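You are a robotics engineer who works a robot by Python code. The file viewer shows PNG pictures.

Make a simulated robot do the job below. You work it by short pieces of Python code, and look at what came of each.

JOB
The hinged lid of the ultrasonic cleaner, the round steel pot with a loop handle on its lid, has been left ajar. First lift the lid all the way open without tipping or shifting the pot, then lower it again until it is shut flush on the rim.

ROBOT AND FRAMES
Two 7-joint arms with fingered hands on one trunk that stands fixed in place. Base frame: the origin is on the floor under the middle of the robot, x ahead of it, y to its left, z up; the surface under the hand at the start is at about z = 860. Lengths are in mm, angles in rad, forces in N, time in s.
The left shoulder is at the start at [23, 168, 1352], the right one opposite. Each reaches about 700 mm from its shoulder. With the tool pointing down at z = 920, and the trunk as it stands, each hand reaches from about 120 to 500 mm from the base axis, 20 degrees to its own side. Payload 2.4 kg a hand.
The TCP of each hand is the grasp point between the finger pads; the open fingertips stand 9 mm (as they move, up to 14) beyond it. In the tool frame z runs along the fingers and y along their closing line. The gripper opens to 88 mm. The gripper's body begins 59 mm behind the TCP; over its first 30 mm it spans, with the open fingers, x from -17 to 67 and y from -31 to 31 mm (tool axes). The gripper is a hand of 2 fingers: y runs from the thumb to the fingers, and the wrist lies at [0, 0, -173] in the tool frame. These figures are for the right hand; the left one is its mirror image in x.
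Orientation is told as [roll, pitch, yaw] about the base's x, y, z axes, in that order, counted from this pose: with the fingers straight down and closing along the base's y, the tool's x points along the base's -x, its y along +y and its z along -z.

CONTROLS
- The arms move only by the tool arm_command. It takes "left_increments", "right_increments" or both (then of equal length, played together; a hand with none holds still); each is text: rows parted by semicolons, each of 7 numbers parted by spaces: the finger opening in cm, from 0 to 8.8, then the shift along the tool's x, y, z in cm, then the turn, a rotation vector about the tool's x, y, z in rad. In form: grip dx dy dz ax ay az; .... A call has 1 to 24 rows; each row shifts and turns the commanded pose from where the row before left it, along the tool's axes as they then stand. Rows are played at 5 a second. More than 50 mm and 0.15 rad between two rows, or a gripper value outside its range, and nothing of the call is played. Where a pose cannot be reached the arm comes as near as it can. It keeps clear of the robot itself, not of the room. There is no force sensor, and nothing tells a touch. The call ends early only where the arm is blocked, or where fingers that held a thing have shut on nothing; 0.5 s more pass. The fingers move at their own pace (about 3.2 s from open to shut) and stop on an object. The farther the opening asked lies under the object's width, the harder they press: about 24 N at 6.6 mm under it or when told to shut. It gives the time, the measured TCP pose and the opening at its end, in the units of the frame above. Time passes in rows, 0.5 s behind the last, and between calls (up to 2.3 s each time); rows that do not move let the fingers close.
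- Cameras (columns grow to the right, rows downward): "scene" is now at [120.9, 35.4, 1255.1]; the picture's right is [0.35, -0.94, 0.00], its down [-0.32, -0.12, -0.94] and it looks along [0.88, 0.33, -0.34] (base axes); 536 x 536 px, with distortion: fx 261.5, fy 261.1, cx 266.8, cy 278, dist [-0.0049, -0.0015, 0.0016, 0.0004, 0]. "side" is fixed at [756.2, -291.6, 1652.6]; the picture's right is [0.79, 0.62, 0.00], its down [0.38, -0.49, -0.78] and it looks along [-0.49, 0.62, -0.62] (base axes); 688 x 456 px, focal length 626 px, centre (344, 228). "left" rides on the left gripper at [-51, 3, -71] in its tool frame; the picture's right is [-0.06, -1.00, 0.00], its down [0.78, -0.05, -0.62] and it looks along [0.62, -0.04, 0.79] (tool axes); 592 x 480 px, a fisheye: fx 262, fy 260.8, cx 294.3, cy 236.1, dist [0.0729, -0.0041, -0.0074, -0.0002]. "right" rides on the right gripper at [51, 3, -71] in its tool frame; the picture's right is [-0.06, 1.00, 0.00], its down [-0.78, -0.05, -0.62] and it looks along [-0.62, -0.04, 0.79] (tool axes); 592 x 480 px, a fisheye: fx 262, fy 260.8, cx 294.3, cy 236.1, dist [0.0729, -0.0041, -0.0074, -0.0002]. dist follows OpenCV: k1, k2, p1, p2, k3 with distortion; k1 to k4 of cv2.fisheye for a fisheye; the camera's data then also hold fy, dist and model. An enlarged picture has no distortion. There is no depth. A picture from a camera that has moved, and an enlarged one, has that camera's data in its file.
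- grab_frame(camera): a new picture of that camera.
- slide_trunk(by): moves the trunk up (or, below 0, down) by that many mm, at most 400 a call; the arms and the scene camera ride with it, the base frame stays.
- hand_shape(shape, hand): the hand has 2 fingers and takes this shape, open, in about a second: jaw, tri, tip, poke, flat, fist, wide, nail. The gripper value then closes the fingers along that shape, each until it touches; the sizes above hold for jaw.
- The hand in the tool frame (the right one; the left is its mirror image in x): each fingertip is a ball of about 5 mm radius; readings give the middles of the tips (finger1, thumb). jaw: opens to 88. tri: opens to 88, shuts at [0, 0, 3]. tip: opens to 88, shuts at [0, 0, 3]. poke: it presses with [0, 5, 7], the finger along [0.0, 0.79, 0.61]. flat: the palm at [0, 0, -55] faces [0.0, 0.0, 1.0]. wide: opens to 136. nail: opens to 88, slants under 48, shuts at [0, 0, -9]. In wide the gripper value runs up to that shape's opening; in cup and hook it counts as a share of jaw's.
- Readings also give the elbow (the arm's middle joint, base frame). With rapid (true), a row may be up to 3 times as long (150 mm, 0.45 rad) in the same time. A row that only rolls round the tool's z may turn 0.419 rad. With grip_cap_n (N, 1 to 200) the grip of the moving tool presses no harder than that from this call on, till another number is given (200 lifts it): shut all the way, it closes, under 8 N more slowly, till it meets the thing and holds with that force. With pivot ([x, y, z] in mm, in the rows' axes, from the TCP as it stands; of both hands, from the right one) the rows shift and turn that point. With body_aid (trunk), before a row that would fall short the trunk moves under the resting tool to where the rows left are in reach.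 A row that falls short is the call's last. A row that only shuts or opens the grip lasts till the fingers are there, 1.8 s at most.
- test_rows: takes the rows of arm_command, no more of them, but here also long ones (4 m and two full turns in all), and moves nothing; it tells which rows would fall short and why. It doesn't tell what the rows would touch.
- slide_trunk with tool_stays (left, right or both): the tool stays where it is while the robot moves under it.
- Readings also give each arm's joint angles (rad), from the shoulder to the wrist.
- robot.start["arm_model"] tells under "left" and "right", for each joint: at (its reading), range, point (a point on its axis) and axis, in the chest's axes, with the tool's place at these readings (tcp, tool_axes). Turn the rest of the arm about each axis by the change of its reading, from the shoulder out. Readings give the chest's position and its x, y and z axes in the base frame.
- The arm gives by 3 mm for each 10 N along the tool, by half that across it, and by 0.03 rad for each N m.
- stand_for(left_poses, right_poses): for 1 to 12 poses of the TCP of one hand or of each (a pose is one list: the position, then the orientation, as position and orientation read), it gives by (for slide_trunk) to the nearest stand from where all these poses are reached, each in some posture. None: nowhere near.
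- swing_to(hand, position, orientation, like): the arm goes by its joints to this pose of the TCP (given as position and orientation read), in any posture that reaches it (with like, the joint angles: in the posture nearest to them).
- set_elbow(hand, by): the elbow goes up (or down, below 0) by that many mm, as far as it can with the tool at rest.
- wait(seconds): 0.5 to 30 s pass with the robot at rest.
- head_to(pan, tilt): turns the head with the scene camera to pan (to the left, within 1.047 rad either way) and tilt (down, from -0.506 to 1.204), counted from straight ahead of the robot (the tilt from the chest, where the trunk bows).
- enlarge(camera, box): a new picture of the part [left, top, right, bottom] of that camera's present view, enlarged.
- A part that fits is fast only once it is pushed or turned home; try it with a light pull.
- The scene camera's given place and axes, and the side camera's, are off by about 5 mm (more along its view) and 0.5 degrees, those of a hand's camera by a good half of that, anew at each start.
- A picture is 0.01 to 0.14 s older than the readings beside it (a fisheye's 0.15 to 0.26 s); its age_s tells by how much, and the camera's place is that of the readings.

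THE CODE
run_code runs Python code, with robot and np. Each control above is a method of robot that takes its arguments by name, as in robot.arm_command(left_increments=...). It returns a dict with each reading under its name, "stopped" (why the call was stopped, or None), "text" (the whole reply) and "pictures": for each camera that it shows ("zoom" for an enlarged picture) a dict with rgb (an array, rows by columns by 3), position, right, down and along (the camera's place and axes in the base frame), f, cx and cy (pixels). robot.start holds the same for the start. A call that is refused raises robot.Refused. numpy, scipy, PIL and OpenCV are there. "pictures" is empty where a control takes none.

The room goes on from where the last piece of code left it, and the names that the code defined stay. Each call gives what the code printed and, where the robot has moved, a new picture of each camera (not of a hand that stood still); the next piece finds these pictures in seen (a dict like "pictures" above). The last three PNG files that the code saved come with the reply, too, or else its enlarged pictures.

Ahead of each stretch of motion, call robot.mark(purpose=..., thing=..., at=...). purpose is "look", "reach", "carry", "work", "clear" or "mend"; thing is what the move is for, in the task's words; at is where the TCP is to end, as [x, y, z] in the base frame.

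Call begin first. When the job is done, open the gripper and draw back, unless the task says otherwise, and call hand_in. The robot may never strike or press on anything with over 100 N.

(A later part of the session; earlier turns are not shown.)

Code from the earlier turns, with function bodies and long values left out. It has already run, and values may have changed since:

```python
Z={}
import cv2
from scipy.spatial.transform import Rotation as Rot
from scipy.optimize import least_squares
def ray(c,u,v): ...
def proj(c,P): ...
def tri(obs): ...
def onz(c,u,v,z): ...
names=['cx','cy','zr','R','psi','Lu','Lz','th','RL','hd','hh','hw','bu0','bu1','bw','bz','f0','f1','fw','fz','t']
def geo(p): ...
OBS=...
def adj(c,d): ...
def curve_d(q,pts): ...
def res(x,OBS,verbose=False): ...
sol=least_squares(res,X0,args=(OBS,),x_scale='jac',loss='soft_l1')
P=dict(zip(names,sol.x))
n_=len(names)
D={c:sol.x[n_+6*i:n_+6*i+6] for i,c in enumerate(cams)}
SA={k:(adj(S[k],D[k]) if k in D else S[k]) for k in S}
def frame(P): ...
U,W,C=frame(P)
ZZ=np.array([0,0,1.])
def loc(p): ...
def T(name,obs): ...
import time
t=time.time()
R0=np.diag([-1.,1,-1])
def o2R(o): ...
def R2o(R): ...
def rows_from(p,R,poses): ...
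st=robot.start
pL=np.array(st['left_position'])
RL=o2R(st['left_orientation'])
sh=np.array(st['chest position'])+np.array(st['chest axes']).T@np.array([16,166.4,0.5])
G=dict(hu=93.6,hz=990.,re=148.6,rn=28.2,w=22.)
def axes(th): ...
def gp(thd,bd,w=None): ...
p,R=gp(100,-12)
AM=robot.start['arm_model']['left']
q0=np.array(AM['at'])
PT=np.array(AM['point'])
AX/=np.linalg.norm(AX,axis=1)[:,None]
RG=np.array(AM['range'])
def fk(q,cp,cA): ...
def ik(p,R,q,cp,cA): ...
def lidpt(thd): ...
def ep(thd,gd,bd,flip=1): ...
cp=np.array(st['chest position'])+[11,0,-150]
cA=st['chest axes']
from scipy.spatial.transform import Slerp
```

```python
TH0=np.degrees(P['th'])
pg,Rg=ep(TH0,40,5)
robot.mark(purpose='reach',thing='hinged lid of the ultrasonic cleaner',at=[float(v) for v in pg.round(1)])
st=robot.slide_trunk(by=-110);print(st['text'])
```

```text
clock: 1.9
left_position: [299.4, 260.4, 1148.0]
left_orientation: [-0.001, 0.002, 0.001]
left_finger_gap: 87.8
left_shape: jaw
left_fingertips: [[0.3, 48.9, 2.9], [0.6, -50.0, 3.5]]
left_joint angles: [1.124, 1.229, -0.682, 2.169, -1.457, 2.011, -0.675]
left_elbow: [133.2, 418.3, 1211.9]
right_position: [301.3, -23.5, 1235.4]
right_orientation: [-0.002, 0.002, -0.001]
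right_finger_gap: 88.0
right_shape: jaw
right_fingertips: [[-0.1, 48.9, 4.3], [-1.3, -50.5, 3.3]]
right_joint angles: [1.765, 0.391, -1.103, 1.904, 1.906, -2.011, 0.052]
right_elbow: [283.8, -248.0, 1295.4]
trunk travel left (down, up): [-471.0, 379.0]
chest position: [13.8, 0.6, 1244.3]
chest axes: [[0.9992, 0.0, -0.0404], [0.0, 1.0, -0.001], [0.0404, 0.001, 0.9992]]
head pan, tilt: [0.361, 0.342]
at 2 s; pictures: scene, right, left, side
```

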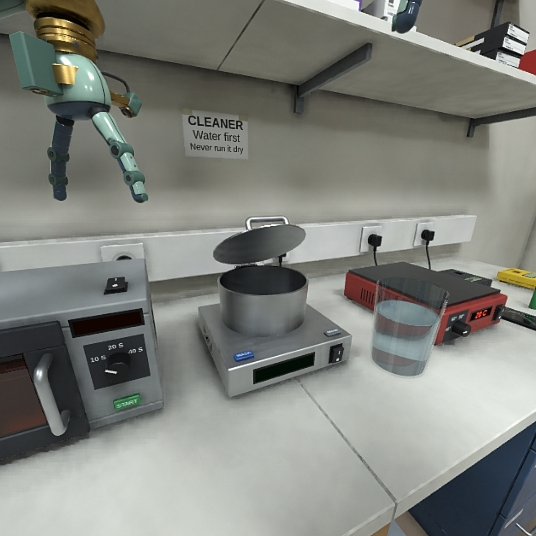

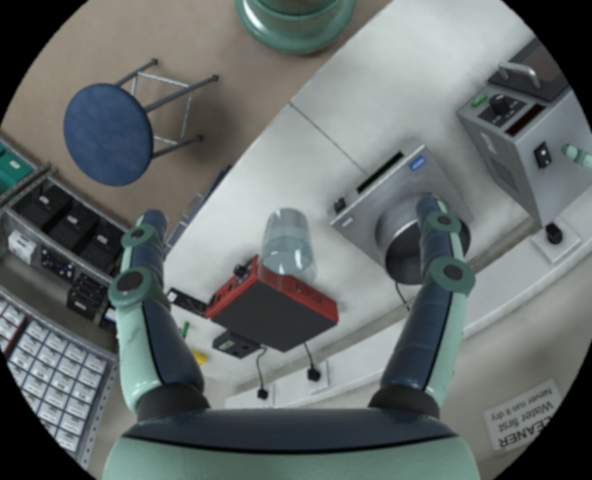

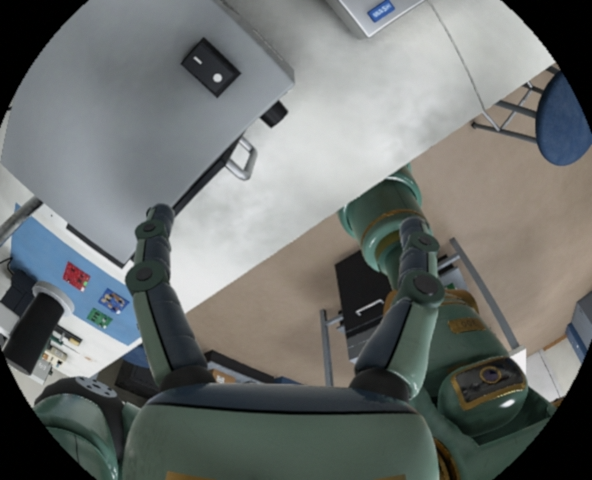

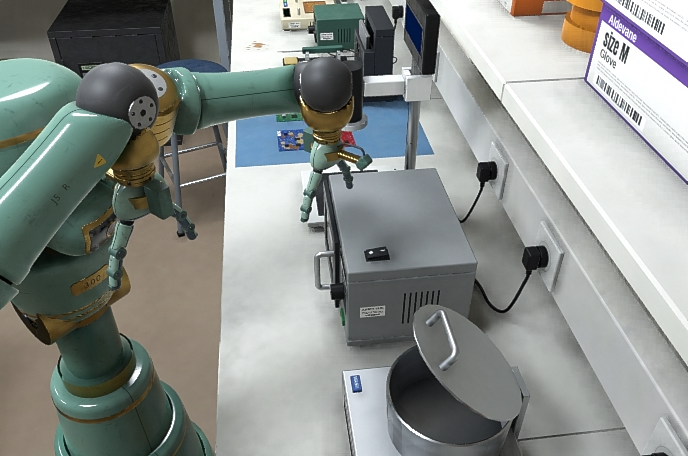

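```python
S1=dict(seen)
SA1={k:(adj(S1[k],D[k]) if k in D else S1[k]) for k in S1}
p,e=tri([(SA['side'],347,277),(SA['left'],294,72),(SA1['left'],294,84),(SA1['scene'],149,296)]);print('oven corner',loc(p),e)
r=robot.enlarge(camera='scene',box=[200,205,325,330]); Z['scene5']=r['pictures']['zoom']
def hand_pts(p,R,g):
    h=g*5+5
    L=[(0,h,3,7),(0,-h,3,7),(0,(h+22)/2,-28,10),(0,-(h+22)/2,-28,10),(0,15,-75,20),(0,-15,-75,20),(-55,3,-75,18),(50,0,-100,25),(50,0,-130,25),(0,0,-173,50)]
    return [(p+R@np.array(a[:3]),a[3]) for a in L]
def d_oven(x):
    l=loc(x);lo=np.array([-110,192,860]);hi=np.array([92,520,1036]);return np.linalg.norm(np.maximum(0,np.maximum(lo-l,l-hi)))
def d_lid(x,thd):
    e,n=axes(np.radians(thd));c=C+G['hu']*U+G['hz']*ZZ+G['hu']*e+G['nm']*n;d=x-c
    return np.hypot(max(0,np.hypot(d@e,d@W)-P['RL']),max(0,abs(d@n)-1.5))
def d_pot(x):
    l=loc(x);return np.hypot(max(0,np.hypot(l[0],l[1])-P['R']),max(0,l[2]-P['zr']))
pL=np.array(st['left_position']);RL=o2R(st['left_orientation'])
ppre=pg-45*Rg[:,2]
N=14;sl=Slerp([0,1],Rot.from_matrix([RL,Rg]))
wts=np.array([.5,.9]+[1]*(N-4)+[.9,.5]);ss=np.cumsum(wts)/wts.sum()
w0=pL-100*RL[:,2];w1=ppre-100*Rg[:,2]
path=[];q=np.array(st['left_joint angles']);cp=np.array(st['chest position']);cA=st['chest axes']
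for i,s in enumerate(ss):
    R=sl(min(s,1)).as_matrix();p=w0+(w1-w0)*s+100*R[:,2];g=max(3.6,8.8-0.4*(i+1));path.append((g,p,R))
    q,e=ik(p,R,q,cp,cA);hp=hand_pts(p,R,g)
    print(loc(p).round(),q,round(e,1),'elb',loc(fk(q,cp,cA)[2][3]).round(),'oven',round(min(d_oven(x)-r for x,r in hp)),'lid',round(min(d_lid(x,TH0)-r for x,r in hp)))
rows=rows_from(pL,RL,path)
print(robot.test_rows(left_increments=rows)['text'])
```

```text
oven corner [-108.124  196.942 1026.465] [5.0, 2.3, 4.0, 4.6]
[-127.  218. 1144.] [ 1.109  1.231 -0.692  2.161 -1.525  1.981 -0.755] 0.0 elb [-140.  449. 1212.] oven 98 lid 175
[-116.  211. 1136.] [ 1.085  1.241 -0.703  2.178 -1.623  1.919 -0.862] 0.0 elb [-142.  452. 1210.] oven 93 lid 167
[-104.  203. 1129.] [ 1.057  1.254 -0.717  2.196 -1.728  1.839 -0.971] 0.0 elb [-143.  455. 1208.] oven 84 lid 157
[ -93.  194. 1122.] [ 1.027  1.268 -0.732  2.211 -1.827  1.749 -1.071] 0.0 elb [-145.  459. 1207.] oven 73 lid 143
[ -83.  185. 1116.] [ 0.995  1.282 -0.748  2.223 -1.922  1.65  -1.162] 0.0 elb [-147.  462. 1206.] oven 66 lid 130
[ -74.  175. 1111.] [ 0.961  1.296 -0.765  2.232 -2.014  1.543 -1.244] 0.0 elb [-149.  466. 1205.] oven 62 lid 116
[ -65.  165. 1107.] [ 0.926  1.309 -0.782  2.236 -2.104  1.429 -1.32 ] 0.0 elb [-151.  470. 1203.] oven 60 lid 101
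[ -58.  154. 1103.] [ 0.891  1.32  -0.799  2.234 -2.193  1.311 -1.388] 0.0 elb [-153.  473. 1202.] oven 61 lid 88
[ -52.  144. 1099.] [ 0.855  1.328 -0.817  2.227 -2.281  1.188 -1.451] 0.0 elb [-155.  476. 1200.] oven 64 lid 76
[ -46.  133. 1096.] [ 0.821  1.333 -0.835  2.213 -2.369  1.062 -1.508] 0.0 elb [-157.  478. 1198.] oven 68 lid 64
[ -42.  123. 1094.] [ 0.787  1.334 -0.852  2.192 -2.457  0.934 -1.56 ] 0.0 elb [-158.  479. 1195.] oven 68 lid 53
[ -40.  113. 1091.] [ 0.755  1.33  -0.866  2.164 -2.545  0.805 -1.607] 0.0 elb [-159.  479. 1192.] oven 60 lid 44
[ -38.  104. 1089.] [ 0.727  1.322 -0.877  2.133 -2.625  0.688 -1.647] 0.0 elb [-159.  479. 1188.] oven 53 lid 35
[ -38.   99. 1088.] [ 0.712  1.315 -0.881  2.114 -2.669  0.623 -1.667] 0.0 elb [-160.  478. 1185.] oven 49 lid 31
every row is in reach
left fingertips at the last pose, as now bent (base frame): [[478.0, 258.0, 1125.0], [430.0, 219.0, 1048.0]]
at 2 s; pictures: scene, side, 076_zoom.png
```

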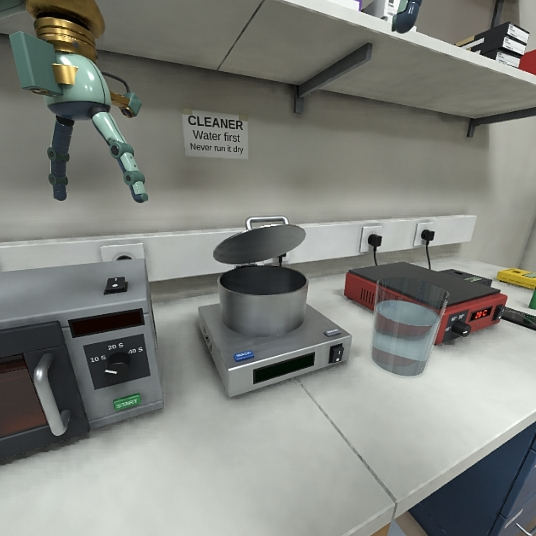

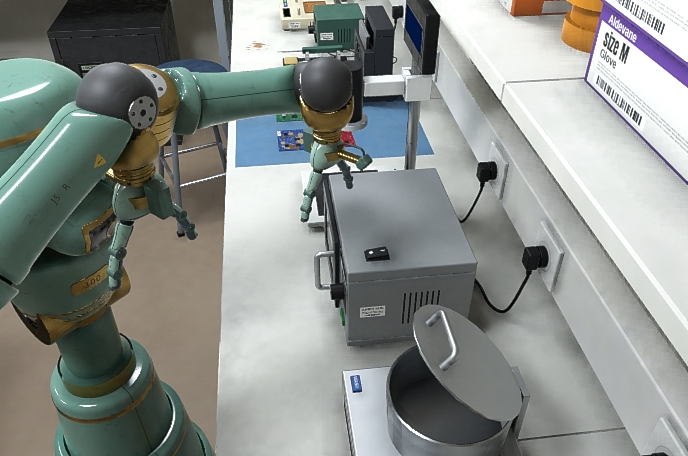

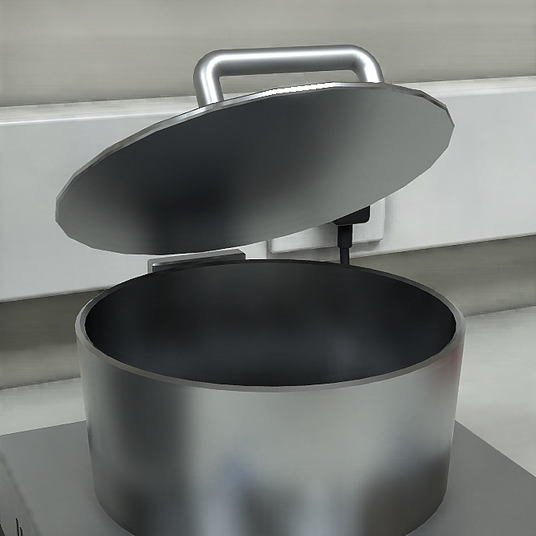

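```python
st=robot.arm_command(left_increments=rows);print(st['text'])
cmd=(path[-1][1].copy(),path[-1][2].copy())
def err():
    R=o2R(st['left_orientation']);print('err tool mm',cmd[1].T@(np.array(st['left_position'])-cmd[0]),'rot',Rot.from_matrix(cmd[1].T@R).as_rotvec(),'elbow',loc(st['left_elbow']))
err()
```

```text
clock: 5.8
left_position: [452.8, 239.9, 1087.5]
left_orientation: [1.057, -0.46, -1.555]
left_finger_gap: 35.8
left_shape: jaw
left_fingertips: [[-0.4, 22.7, 4.1], [0.2, -23.8, 3.0]]
left_joint angles: [0.796, 1.335, -0.976, 2.142, -2.7, 0.635, -1.604]
left_elbow: [99.9, 424.3, 1190.2]
right_position: [301.8, -23.8, 1236.4]
right_orientation: [-0.002, 0.002, -0.001]
right_finger_gap: 88.0
right_shape: jaw
right_fingertips: [[-0.1, 48.9, 4.3], [-1.3, -50.5, 3.3]]
right_joint angles: [1.765, 0.391, -1.103, 1.902, 1.906, -2.011, 0.051]
right_elbow: [283.8, -248.0, 1295.4]
left joints allow a turn about the tool's z of: [1.571, -6.283]
trunk travel left (down, up): [-471.0, 379.0]
chest position: [12.7, 1.9, 1244.2]
chest axes: [[0.9992, 0.0, -0.0406], [0.0, 1.0, -0.0011], [0.0406, 0.0011, 0.9992]]
head pan, tilt: [0.361, 0.342]
err tool mm [-0.906 -0.887  0.149] rot [-0.     0.002 -0.005] elbow [-158.283  478.499 1190.2  ]
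at 6 s; pictures: scene, left, side
```

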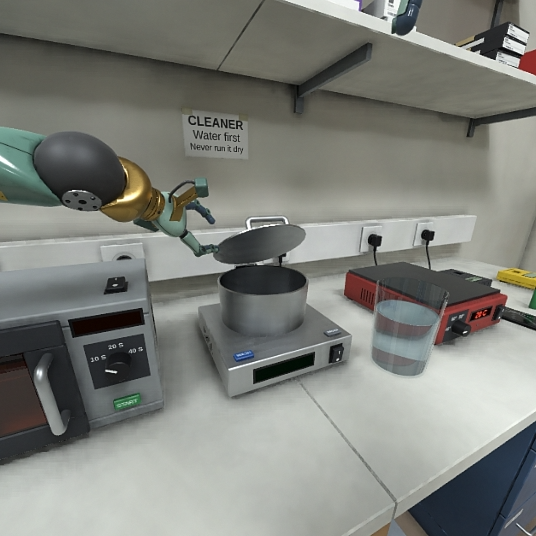

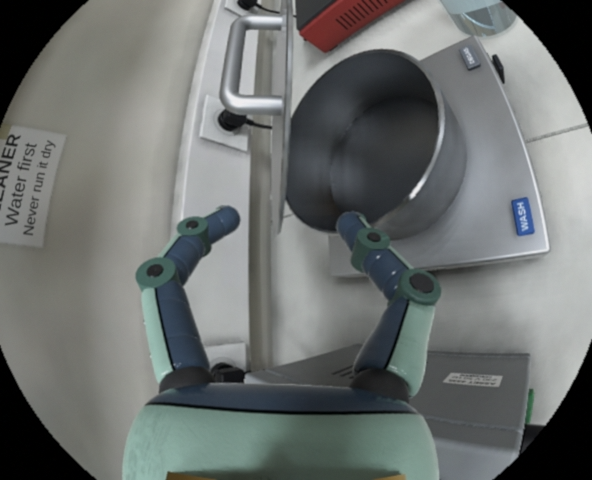

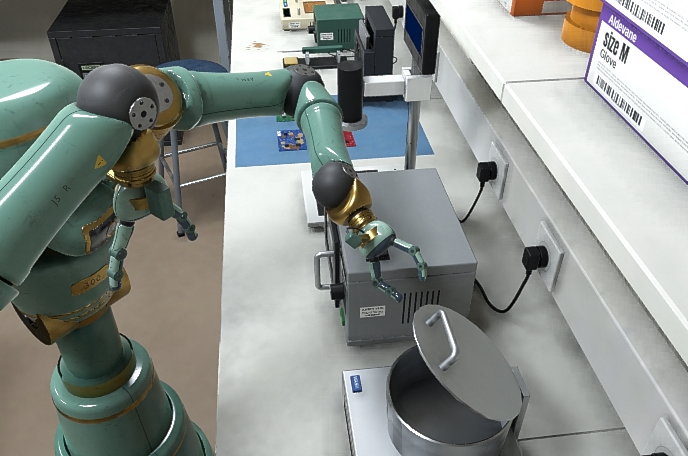

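```python
S2=dict(seen);st2=st
Z['left0']=S2['left']
r=robot.enlarge(camera='left',box=[200,0,470,245]); Z['left1']=r['pictures']['zoom']
r=robot.enlarge(camera='scene',box=[175,190,315,330]); Z['scene6']=r['pictures']['zoom']
r=robot.enlarge(camera='side',box=[350,235,510,345]); Z['side4']=r['pictures']['zoom']
pm=np.array(st['left_position']);Rm=o2R(st['left_orientation'])
tips=[pm+Rm@np.array(t) for t in ([0,22.9,3.5],[0,-23.6,3.3])]
print(proj(adj(Z['scene6'],D['scene']),tips),proj(adj(Z['side4'],D['side']),tips),proj(Z['left1'],tips),proj(Z['left0'],tips))
g=geo(P)
for k in ('footL','footR','FL','FR','BL'):print(k,proj(Z['left1'],g[k]),proj(Z['left0'],g[k]))
```

```text
[[142.484 113.177]
 [158.412 219.141]] [[316.646 169.912]
 [217.908 254.985]] [[ 88.636 523.004]
 [286.999 533.824]] [[228.17  210.483]
 [361.181 217.686]]
footL [[184.084 342.004]] [[292.265  97.941]]
footR [[179.534 158.307]] [[290.03   15.458]]
FL [[734.392 588.885]] [[560.053 249.39 ]]
FR [[590.506 119.566]] [[481.879  31.493]]
BL [[253.092 620.094]] [[338.655 275.489]]
at 6 s; pictures: 081_zoom.png, 082_zoom.png, 083_zoom.png
```

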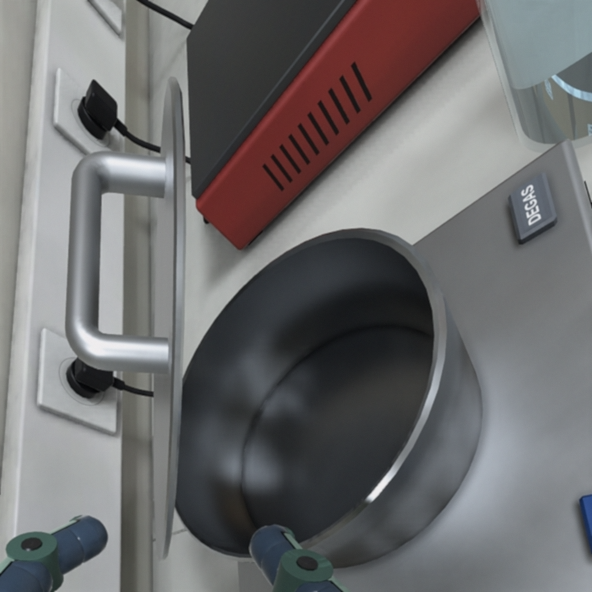

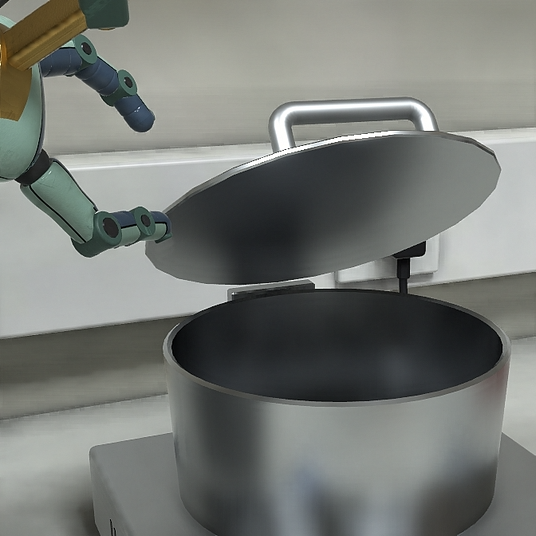

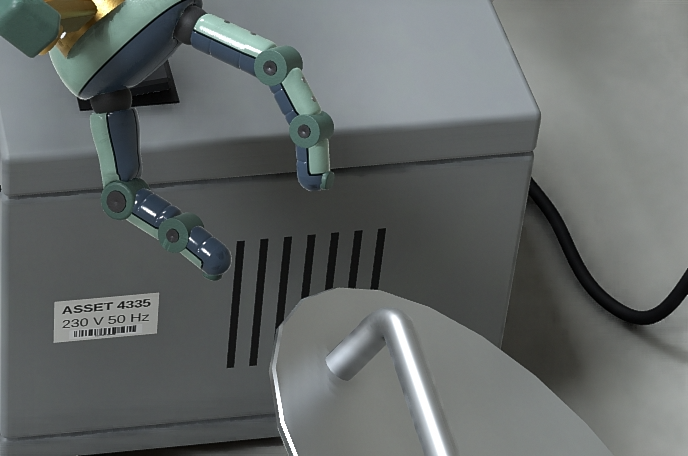

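```python
def adj(c,d):
    c=dict(c);B=np.stack([c['right'],c['down'],c['along']],1);R=Rot.from_rotvec(B@d[3:]).as_matrix()
    c['position']=np.array(c['position'])+B@d[:3]
    for k in('right','down','along'):c[k]=R@np.array(c[k])
    return c
cams=['scene','side','right','left']
FIX=dict(tipF=tips[0],tipT=tips[1])
OBS2=OBS+[('left1','left','tipF',[(88,535)]),('left1','left','tipT',[(270,544)]),
('scene6','scene','tipF',[(141,118)]),('scene6','scene','tipT',[(160,225)]),('side4','side','tipF',[(313,176)]),('side4','side','tipT',[(216,260)]),
('left1','left','footL',[(168,356)]),('left1','left','footR',[(166,177)]),('left1','left','bar',[(85,220),(82,300)]),('left1','left','legL',[(130,354)]),('left1','left','legR',[(130,174)]),
('left1','left','FR',[(568,141)]),('left0','left','FL',[(549,251)]),('left0','left','BL',[(330,277)]),
('left1','left','rim',[(185,372),(215,318),(260,270),(310,239),(360,228),(400,240),(430,270),(447,320),(443,380),(420,440),(380,495),(330,535),(230,556),(195,539),(177,510)]),
('left1','left','lid',[(171,77),(163,557),(155,300),(154,450)]),
('left1','left','lidb',[(185,200),(184,330),(180,440)]),
('scene5','scene','rim',[(76,325),(100,293),(150,274),(260,259),(350,264),(420,284),(466,322),(440,357),(370,382),(270,391),(170,382),(105,357)]),
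('scene5','scene','lidb',[(57,222),(75,240),(110,251),(170,254),(240,244),(320,224),(390,193),(440,158),(454,128)]),
('scene5','scene','lid',[(75,176),(130,135),(200,108),(290,87),(370,82),(425,93)]),
('scene5','scene','bar',[(250,62),(330,58)]),('scene5','scene','legL',[(208,92)]),
('scene5','scene','bFL',[(153,264)]),('scene5','scene','bFR',[(246,254)]),
]
def res(x,OBS,verbose=False):
    p=dict(zip(names,x));g=geo(p);g.update(FIX);n=len(names);out=[]
    D={c:x[n+6*i:n+6*i+6] for i,c in enumerate(cams)}
    for im,cam,what,pts in OBS:
        c=adj(Z[im],D[cam]);q=proj(c,g[what]);pts=np.array(pts,float)
        r=list((q[0]-pts[0])) if len(q)==1 else curve_d(q,pts)
        if verbose:print(im,what,np.round(r,1))
        out+=[a/(2.5 if what in FIX else 1.5) for a in r]
    for c in cams:
        k=0.55 if c in('right','left') else 1
        out+=list(D[c][:3]/(np.array([4,4,8])*k))+list(D[c][3:]/(0.007*k))
    out.append((p['t']-3)/1)
    return np.array(out)
sol2=least_squares(res,np.r_[sol.x[:n_],np.zeros(24)],args=(OBS2,),x_scale='jac',loss='soft_l1')
P=dict(zip(names,sol2.x));cov=np.linalg.inv(sol2.jac.T@sol2.jac)
print({k:(round(P[k],3),round(np.sqrt(cov[i,i]),2)) for i,k in enumerate(names)})
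D={c:sol2.x[n_+6*i:n_+6*i+6] for i,c in enumerate(cams)};print(D);_=res(sol2.x,OBS2,True)
```

```text
{'cx': (np.float64(549.79), np.float64(0.7)), 'cy': (np.float64(197.785), np.float64(0.67)), 'zr': (np.float64(992.466), np.float64(0.6)), 'R': (np.float64(83.066), np.float64(0.26)), 'psi': (np.float64(0.782), np.float64(0.0)), 'Lu': (np.float64(16.428), np.float64(0.39)), 'Lz': (np.float64(1049.295), np.float64(0.59)), 'th': (np.float64(0.612), np.float64(0.0)), 'RL': (np.float64(86.119), np.float64(0.26)), 'hd': (np.float64(54.627), np.float64(0.39)), 'hh': (np.float64(26.279), np.float64(0.25)), 'hw': (np.float64(34.977), np.float64(0.22)), 'bu0': (np.float64(88.349), np.float64(0.57)), 'bu1': (np.float64(96.712), np.float64(0.66)), 'bw': (np.float64(24.354), np.float64(0.19)), 'bz': (np.float64(993.268), np.float64(0.73)), 'f0': (np.float64(-126.692), np.float64(0.6)), 'f1': (np.float64(86.962), np.float64(1.84)), 'fw': (np.float64(107.666), np.float64(0.5)), 'fz': (np.float64(915.901), np.float64(1.06)), 't': (np.float64(2.6), np.float64(0.28))}
{'scene': array([ 0.999, -7.415, -1.266,  0.007,  0.009, -0.004]), 'side': array([ 1.061, -1.191,  5.113,  0.009,  0.005,  0.009]), 'right': array([ 2.295,  0.327,  2.858,  0.001,  0.004, -0.001]), 'left': array([ 1.678, -2.187, -5.742,  0.001,  0.006, -0.001])}
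scene rim [-0.2  0.6 -1.2  1.2  0.5 -0.   1.  -0.8 -0.8 -0.9  0.4 -0.6 -0.9 -0.1
  1.1  0.5 -1.2]
side rim [-1.6  0.   1.3 -0.4  0.8  3.8  6.3  4.  -0.1 -1.3 -2.5  0.2]
right2 rim [-0.8 -1.8 -0.8  1.1  2.2  1.6 -0.4 -1.2  0.6  0.1  4.2  2.1]
side2 lid [-1.5 -1.7 -0.3  1.1  1.7  0.3 -1.6 -0.6 -0.1  0.9 -0.1 -1.9  0.   0.8
  0.3 -0.4  2.8  1.7  0. ]
scene2 lid [ 0.3 -0.7  0.4  0.6  0.4  0.   0.5 -0.5]
scene2 lidb [ 0.8  0.2  1.1  0.8 -0.2  1.8  1.3  1.   0.3  0.9]
side2 bar [-1.6 -0. ]
scene2 bar [-0.4  0.8]
right2 bar [0.3]
side2 legL [1.]
side2 legR [0.4]
scene2 legL [0.5]
scene2 legR [0.6]
right2 legR [0.6]
side2 footL [-1.2 -0.4]
side2 footR [-0.9  0.1]
right2 footR [0.3 1. ]
side3 bBR [0.9 0.6]
side3 bFR [1.2 0.7]
side3 bBL [-3.3 -0.8]
side3 bFL [-0.7  0. ]
scene4 bFL [0.3 1.5]
scene4 bFR [-1.  -0.1]
scene4 bBL [ 0.6 -4.1]
scene3 FL [0.6 0.1]
scene3 FR [-0.2  0.7]
scene3 BL [0.7 0.5]
side FL [-0.1  0.6]
right FL [-0.7 -0.4]
right FR [-0.4  1.2]
right BL [0.5 1.5]
left1 tipF [-2.8 -0.6]
left1 tipT [1.8 0.7]
scene6 tipF [1.4 0.3]
scene6 tipT [-1.4  0.3]
side4 tipF [ 1.7 -0.4]
side4 tipT [-0.8  1.1]
left1 footL [0.4 0.6]
left1 footR [-0.1  1. ]
left1 bar [0.4 0.4]
left1 legL [0.2]
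left1 legR [-0.2]
left1 FR [-1.8 -0.9]
left0 FL [0.3 0.8]
left0 BL [ 1.5 -0.8]
left1 rim [ 0.4  1.   0.4 -0.1 -0.7 -3.4 -3.6 -0.5  1.9  2.5  1.5 -0.8 -2.8 -0.3
 -1.4]
left1 lid [-0.5 -1.7 -1.  -0.1]
left1 lidb [ 1.4  0.2 -0.6]
scene5 rim [ 0.6  0.5 -0.4  0.6  1.3 -0.7  0.8 -0.9  0.1  0.2  0.9 -1.7]
scene5 lidb [-0.  -1.1 -1.1 -0.8 -2.2 -1.1 -1.7  0.2  0. ]
scene5 lid [-2.7  0.4 -0.7 -0.6 -0.4 -1. ]
scene5 bar [-0.6 -0.3]
scene5 legL [-0.5]
scene5 bFL [0.7 0.7]
scene5 bFR [-0.8 -0.3]
at 6 s; pictures: none, as the robot has not moved
```

```python
U,W,C=frame(P);TH0=np.degrees(P['th'])
G.update(hu=92.,hz=994.3,r=72.)
e,n=axes(P['th']);d=P['Lu']*U+P['Lz']*ZZ-1.3*n-(G['hu']*U+G['hz']*ZZ);print(d@e,d@n);G['nm']=float(d@n)
pg,Rg=ep(TH0,40,5)
print('shift in tool',cmd[1].T@(pg-cmd[0]))
def go(path,**kw):
    global st,cmd
    rows=rows_from(cmd[0],cmd[1],path)
    st=robot.arm_command(left_increments=rows,**kw)
    cmd=(path[-1][1].copy(),path[-1][2].copy())
    print('stopped',st['stopped'],'t',st['clock'],'gap',st['left_finger_gap'],st['left_fingertips'],'q',st['left_joint angles'],'chest',st['chest position']);err()
off=cmd[0]-(pg-45*Rg[:,2])
path=[(g,pg-b*Rg[:,2]+k*off,Rg) for g,b,k in [(3.2,36,.6),(2.8,22,.15),(2.4,9,0),(2.0,0,0),(0,0,0)]]
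robot.mark(purpose='reach',thing='hinged lid of the ultrasonic cleaner',at=[float(v) for v in pg.round(1)])
go(path,grip_cap_n=8)
r=robot.enlarge(camera='left',box=[200,100,400,300])
r=robot.enlarge(camera='scene',box=[175,190,315,330])
r=robot.enlarge(camera='side',box=[375,290,545,456])
```

```text
93.45088700483943 0.2691291740822371
shift in tool [-1.339  2.67  45.242]
stopped None t 8.6 gap 0.3 [[0.0, 4.4, 2.9], [0.6, -4.9, 3.7]] q [0.843, 1.169, -1.005, 1.955, -2.681, 0.614, -1.714] chest [13.5, 1.8, 1243.1]
err tool mm [-2.533 -1.946 -0.602] rot [-0.002 -0.003  0.001] elbow [-151.967  442.655 1164.8  ]
at 9 s; pictures: scene, left, side, 085_zoom.png, 086_zoom.png, 087_zoom.png
```

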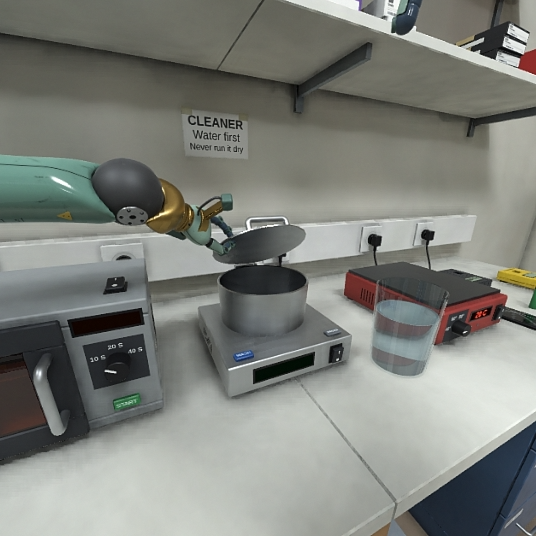

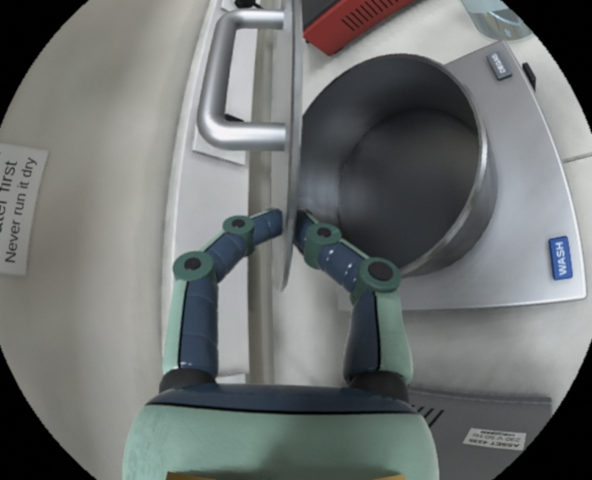

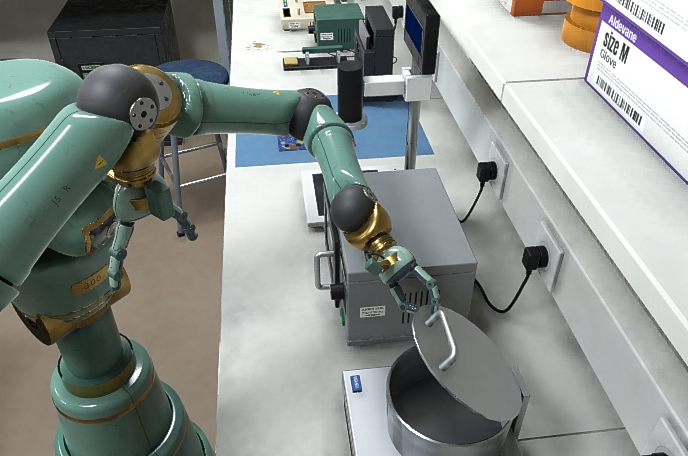

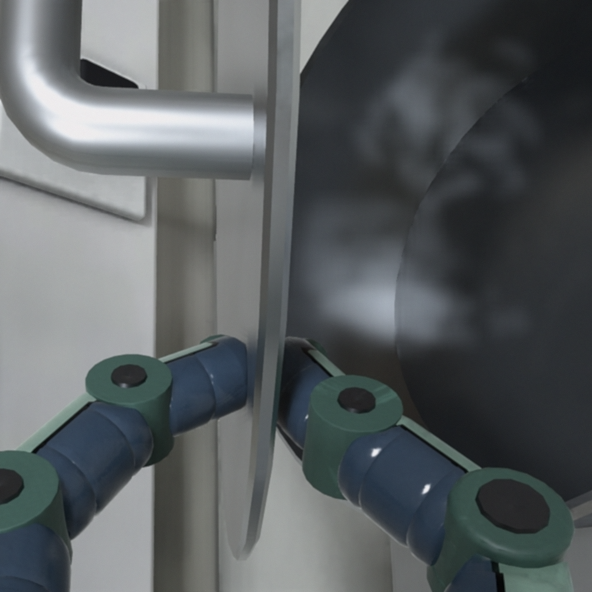

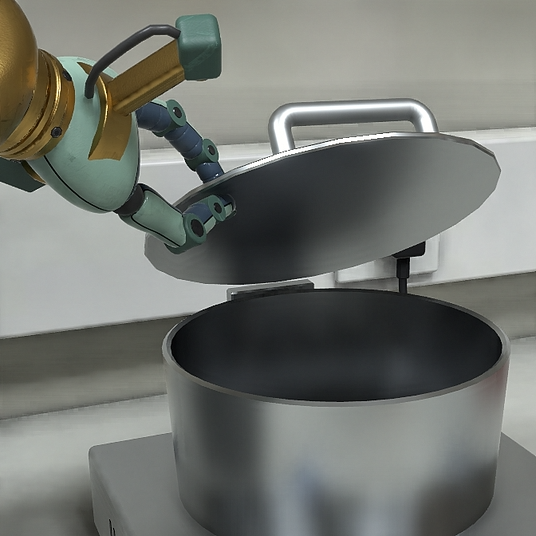

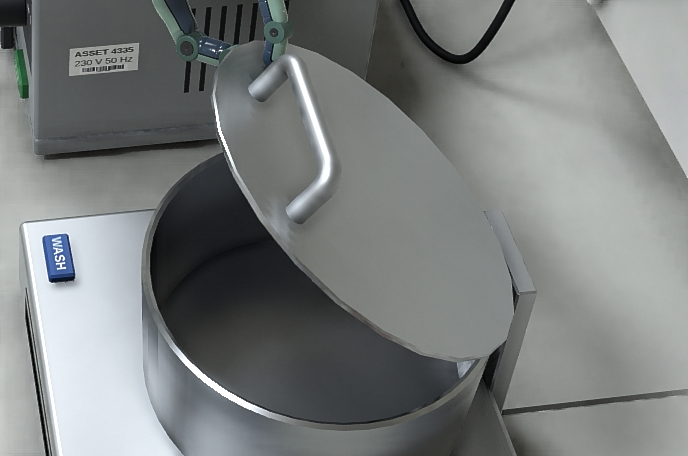

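```python
from scipy.ndimage import map_coordinates,gaussian_filter
BOX=dict(scene=[180,170,360,400],side=[340,260,620,456])
def shots():return {k:robot.enlarge(camera=k,box=b)['pictures']['zoom'] for k,b in BOX.items()}
REF=shots()
def gray(c):return cv2.cvtColor(c['rgb'],cv2.COLOR_RGB2GRAY).astype(np.float32)
def track(a,b,uv,h=18,s=14):
    u,v=int(uv[0]),int(uv[1]);A=gray(a);B=np.pad(gray(b),s,mode='edge')
    t=A[v-h:v+h,u-h:u+h];m=cv2.matchTemplate(B[v-h:v+h+2*s,u-h:u+h+2*s],t,cv2.TM_CCOEFF_NORMED)
    j,i=np.unravel_index(m.argmax(),m.shape)
    if not(0<i<m.shape[1]-1 and 0<j<m.shape[0]-1):return (i-s,j-s,round(float(m.max()),2))
    f=lambda a,b,c:0.5*(a-c)/(a-2*b+c)
    return (round(float(i-s+f(*m[j,i-1:i+2])),1),round(float(j-s+f(*m[j-1:j+2,i])),1),round(float(m.max()),2))
def lid_angle(c,cam,th0,span=8):
    ca=adj(c,D[cam]);I=gaussian_filter(gray(c),1.0);a=np.radians(np.arange(-110,111,2))[:,None];best=[]
    ths=np.arange(th0-span,th0+span,0.1)
    for thd in ths:
        e,n=axes(np.radians(thd));L=C+G['hu']*U+G['hz']*ZZ+93.4*e+G['nm']*n
        rad=np.cos(a)*e+np.sin(a)*W;X=L+P['RL']*rad
        v=ca['position']-X;sg=-np.sign((v@n)*((v*rad).sum(1)))[:,None]
        q=proj(ca,X+1.3*sg*n);t=np.gradient(proj(ca,X),axis=0);t/=np.linalg.norm(t,axis=1)[:,None];m=np.stack([-t[:,1],t[:,0]],1)
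        d=map_coordinates(I,(q+m).T[::-1],order=1,mode='nearest')-map_coordinates(I,(q-m).T[::-1],order=1,mode='nearest')
        best.append(np.sqrt(np.abs(d)).mean())
    best=gaussian_filter(np.array(best),1);return round(float(ths[best.argmax()]),1),round(float(best.max()),2)
def check(th):
    global NOW
    NOW=shots();g=geo(P)
    pts=dict(FL=g['FL'],wash=C-108*U+80*W+916*ZZ,rimR=C+P['zr']*ZZ+P['R']*(-0.5*U-0.866*W),rimF=C+P['zr']*ZZ+P['R']*(-0.9*U+0.43*W))
    out={}
    for k in NOW:
        out[k]=dict(angle=lid_angle(NOW[k],k,th),**{nm:track(REF[k],NOW[k],proj(adj(REF[k],D[k]),x)[0]) for nm,x in pts.items()});print(k,out[k])
    x=np.array(st['left_position'])+o2R(st['left_orientation'])@np.mean(st['left_fingertips'],0);l=loc(x)
    print('tips: angle',round(np.degrees(np.arctan2(l[2]-G['hz'],G['hu']-l[0])),1),'radius',round(np.hypot(l[2]-G['hz'],G['hu']-l[0]),1),'w',round(l[1],1))
    return out
check(TH0)
def up(th):return ep(th,np.interp(th,[TH0,90,110,120],[40,20,12,8]),np.interp(th,[TH0,90,110,120],[5,-14,-24,-31]))
path=[(0,*up(t)) for t in (37.5,41.5,46,50.5,55,59.5,64,68.5,72)]
print(robot.test_rows(left_increments=rows_from(*cmd,path+[(0,*up(t)) for t in range(76,121,4)]))['text'])
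robot.mark(purpose='work',thing='hinged lid of the ultrasonic cleaner',at=[float(v) for v in up(100)[0].round(1)])
go(path);_=check(72)
```

```text
scene {'angle': (34.7, 5.84), 'FL': (0.0, -0.0, 1.0), 'wash': (0.0, 0.0, 1.0), 'rimR': (-0.0, -0.0, 1.0), 'rimF': (0.0, 0.0, 1.0)}
side {'angle': (35.1, 5.29), 'FL': (-0.1, 0.0, 1.0), 'wash': (0.0, 0.0, 1.0), 'rimR': (0.0, -0.0, 1.0), 'rimF': (0.0, 0.0, 1.0)}
tips: angle 34.3 radius 132.2 w 60.0
every row is in reach
left fingertips at the last pose, as now bent (base frame): [[618.0, 355.0, 1106.0], [616.0, 346.0, 1110.0]]
stopped None t 10.9 gap 0.4 [[0.0, 4.4, 2.9], [0.6, -4.9, 3.7]] q [1.065, 1.147, -1.028, 1.525, -1.389, 0.447, -2.407] chest [12.4, -0.1, 1242.6]
err tool mm [-2.093 -1.318 -0.774] rot [-0.002 -0.006 -0.001] elbow [-138.488  429.123 1186.3  ]
scene {'angle': (72.1, 5.26), 'FL': (0.1, -0.2, 0.99), 'wash': (0.1, -0.1, 0.97), 'rimR': (-0.1, 0.3, 0.99), 'rimF': (-1.8, 0.1, 1.0)}
side {'angle': (71.5, 4.52), 'FL': (-0.2, -0.0, 0.99), 'wash': (0.0, 0.0, 1.0), 'rimR': (-0.0, 0.0, 0.97), 'rimF': (0.0, -0.1, 0.99)}
tips: angle 71.4 radius 131.9 w 60.5
at 11 s; pictures: scene, left, side, 092_zoom.png, 095_zoom.png, 096_zoom.png
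```

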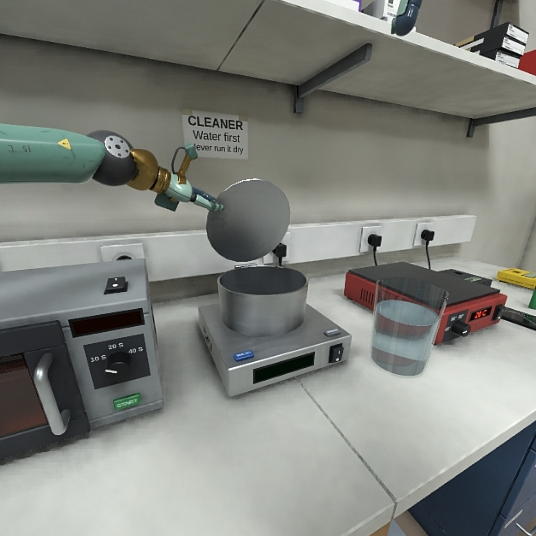

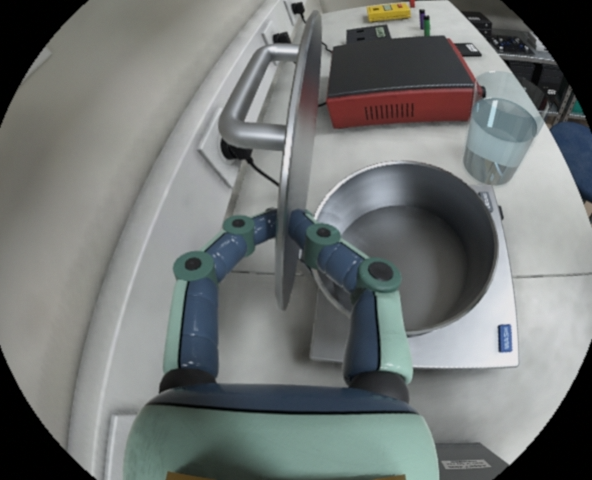

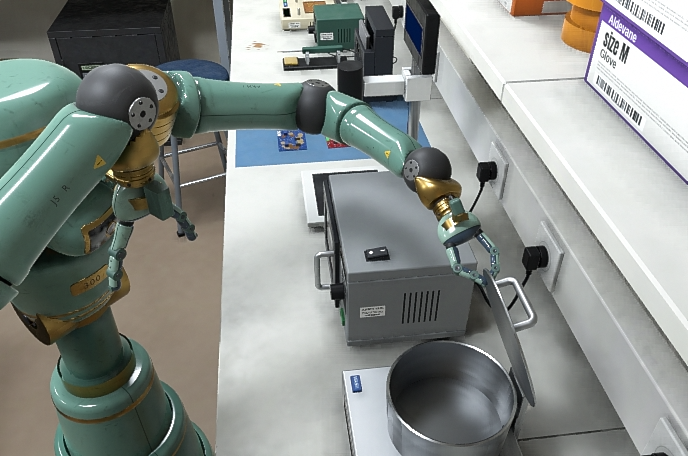

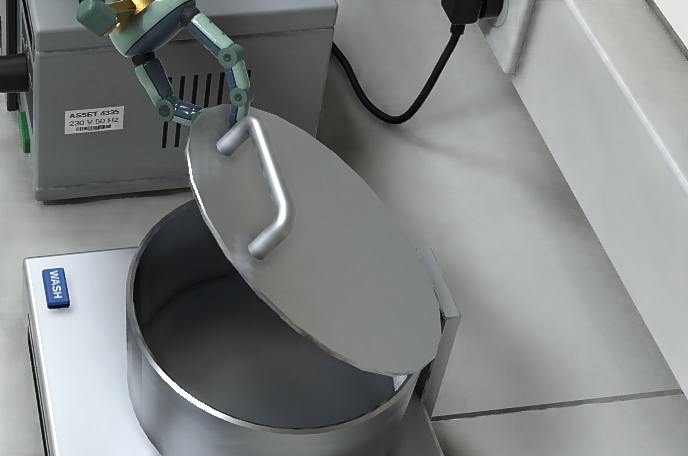

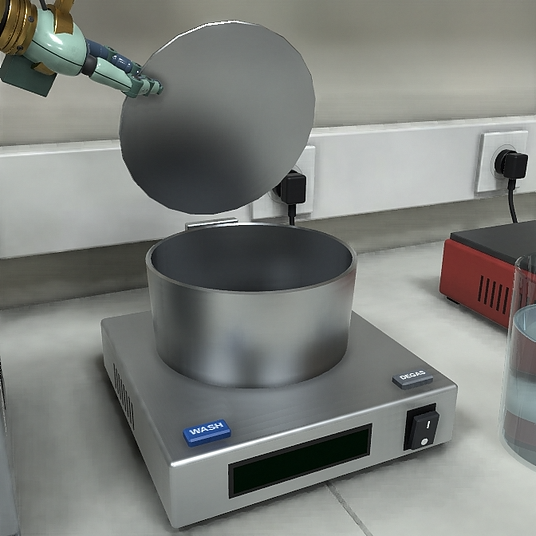

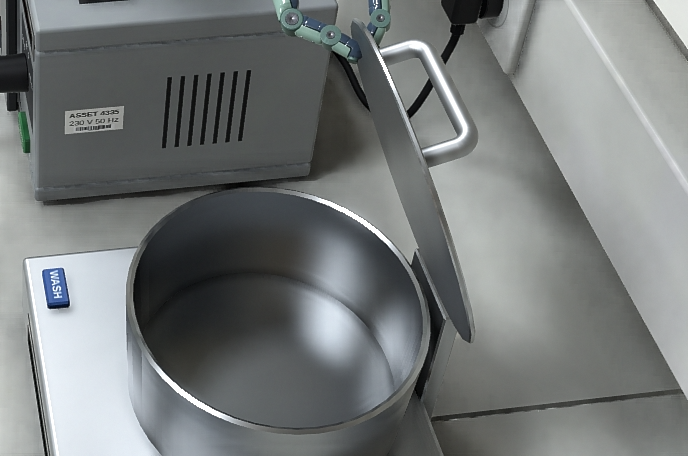

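```python
for th in (77,82,87,91.5,95,98.5,102,105,108,111.5):
    print('---',th)
    go([(0,*up(th))]);o=check(th);THC=th
    s=o['side'];lag=th-s['angle'][0]
    moved=max(np.hypot(*s[k][:2]) for k in('FL','wash'))
    if st['stopped'] or lag>1.2 or moved>0.6 or st['left_finger_gap']>1.6:
        print('STOP',lag,moved);break
```

```text
--- 77
stopped None t 11.5 gap 0.4 [[0.0, 4.4, 2.9], [0.6, -4.9, 3.7]] q [1.051, 1.115, -0.979, 1.447, -1.272, 0.489, -2.473] chest [12.3, -0.3, 1242.6]
err tool mm [-1.354 -2.676 -1.101] rot [-0.001 -0.006  0.001] elbow [-135.705  421.283 1180.5  ]
scene {'angle': (75.5, 5.67), 'FL': (-0.3, -0.3, 0.99), 'wash': (-0.2, -0.1, 0.96), 'rimR': (-0.6, 0.0, 0.98), 'rimF': (-2.5, 0.1, 1.0)}
side {'angle': (75.5, 4.38), 'FL': (-0.2, -0.0, 0.99), 'wash': (0.0, 0.0, 1.0), 'rimR': (-0.0, 0.0, 0.97), 'rimF': (0.0, -0.1, 0.99)}
tips: angle 75.8 radius 131.3 w 60.9
STOP 1.5 0.2
at 11 s; pictures: scene, left, side, 099_zoom.png, 100_zoom.png
```

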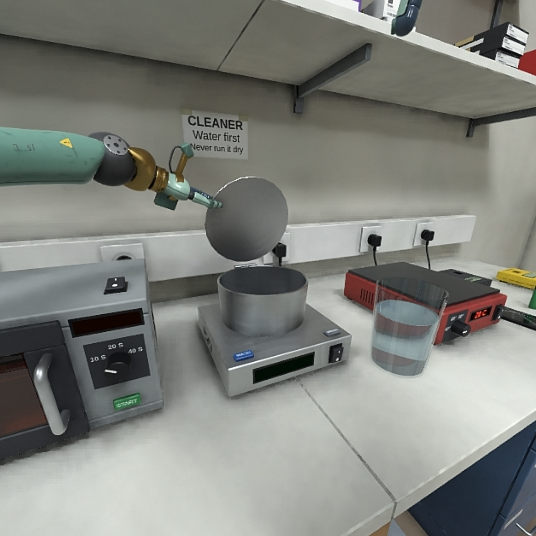

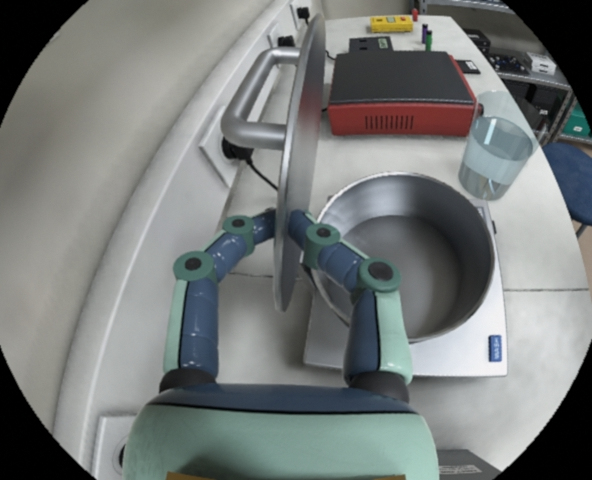

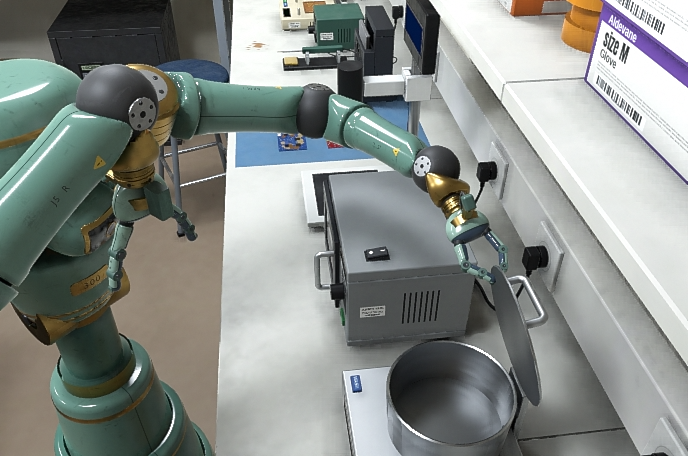

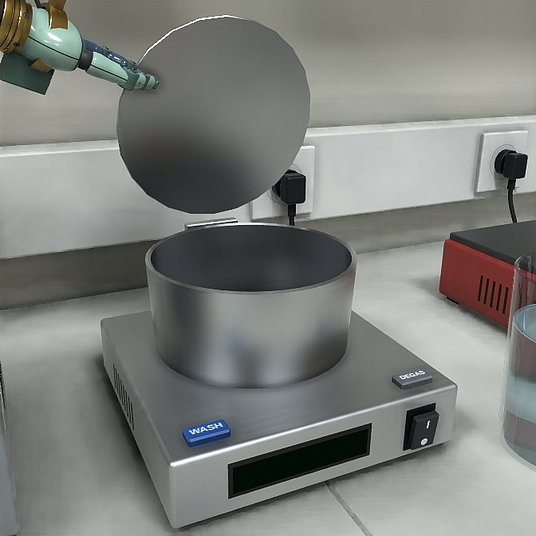

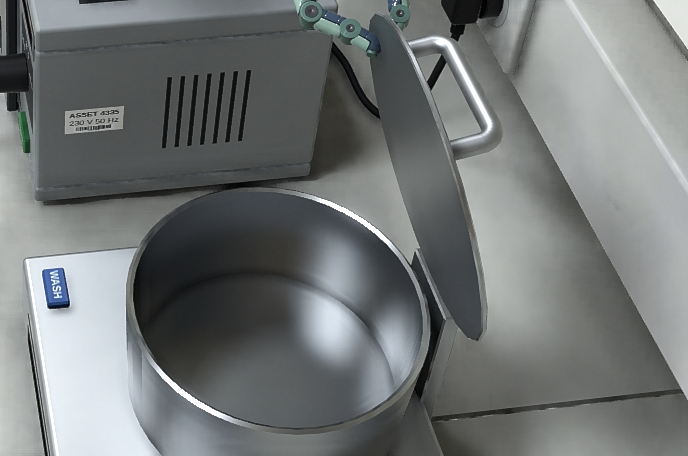

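```python
r=robot.grab_frame(camera='side');print(r['text'])
o=check(77)
```

```text
taken
scene {'angle': (75.5, 5.67), 'FL': (-0.3, -0.3, 0.99), 'wash': (-0.2, -0.1, 0.96), 'rimR': (-0.6, 0.0, 0.98), 'rimF': (-2.5, 0.1, 1.0)}
side {'angle': (75.5, 4.38), 'FL': (-0.2, -0.0, 0.99), 'wash': (0.0, 0.0, 1.0), 'rimR': (-0.0, 0.0, 0.97), 'rimF': (0.0, -0.1, 0.99)}
tips: angle 75.8 radius 131.3 w 60.9
at 11 s; pictures: 103_zoom.png, 104_zoom.png
```

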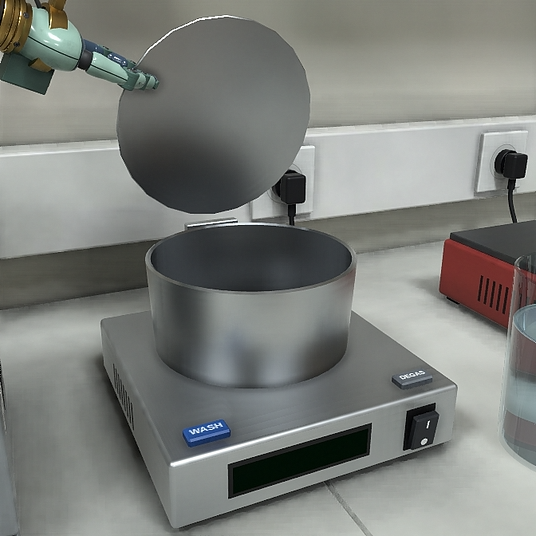

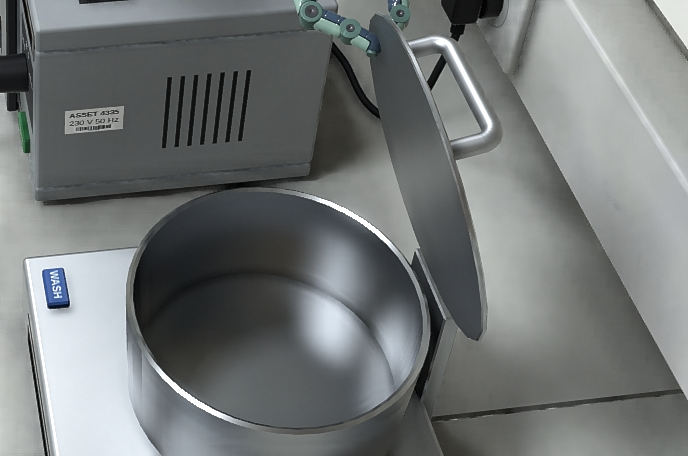

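```python
PREV=NOW
go([(0,*up(78.5))]);o=check(78.5);THC=78.5
print('handle px',track(PREV['side'],NOW['side'],(490,135)))
```

```text
stopped None t 11.9 gap 0.4 [[0.0, 4.4, 2.9], [0.6, -4.9, 3.7]] q [1.051, 1.105, -0.969, 1.422, -1.25, 0.499, -2.48] chest [12.2, -0.4, 1242.6]
err tool mm [-2.318 -0.837 -1.314] rot [-0.003 -0.005  0.001] elbow [-136.264  419.301 1180.1  ]
scene {'angle': (76.7, 5.83), 'FL': (-0.1, -0.3, 0.98), 'wash': (0.1, -0.1, 0.95), 'rimR': (-0.3, 0.4, 0.98), 'rimF': (-1.3, 0.2, 0.99)}
side {'angle': (76.9, 4.23), 'FL': (-0.2, -0.0, 0.99), 'wash': (0.0, 0.0, 1.0), 'rimR': (-0.0, 0.0, 0.97), 'rimF': (0.0, -0.1, 0.99)}
tips: angle 78.1 radius 132.3 w 61.0
handle px (6.9, -1.1, 0.98)
at 12 s; pictures: scene, side, 106_zoom.png, 107_zoom.png
```

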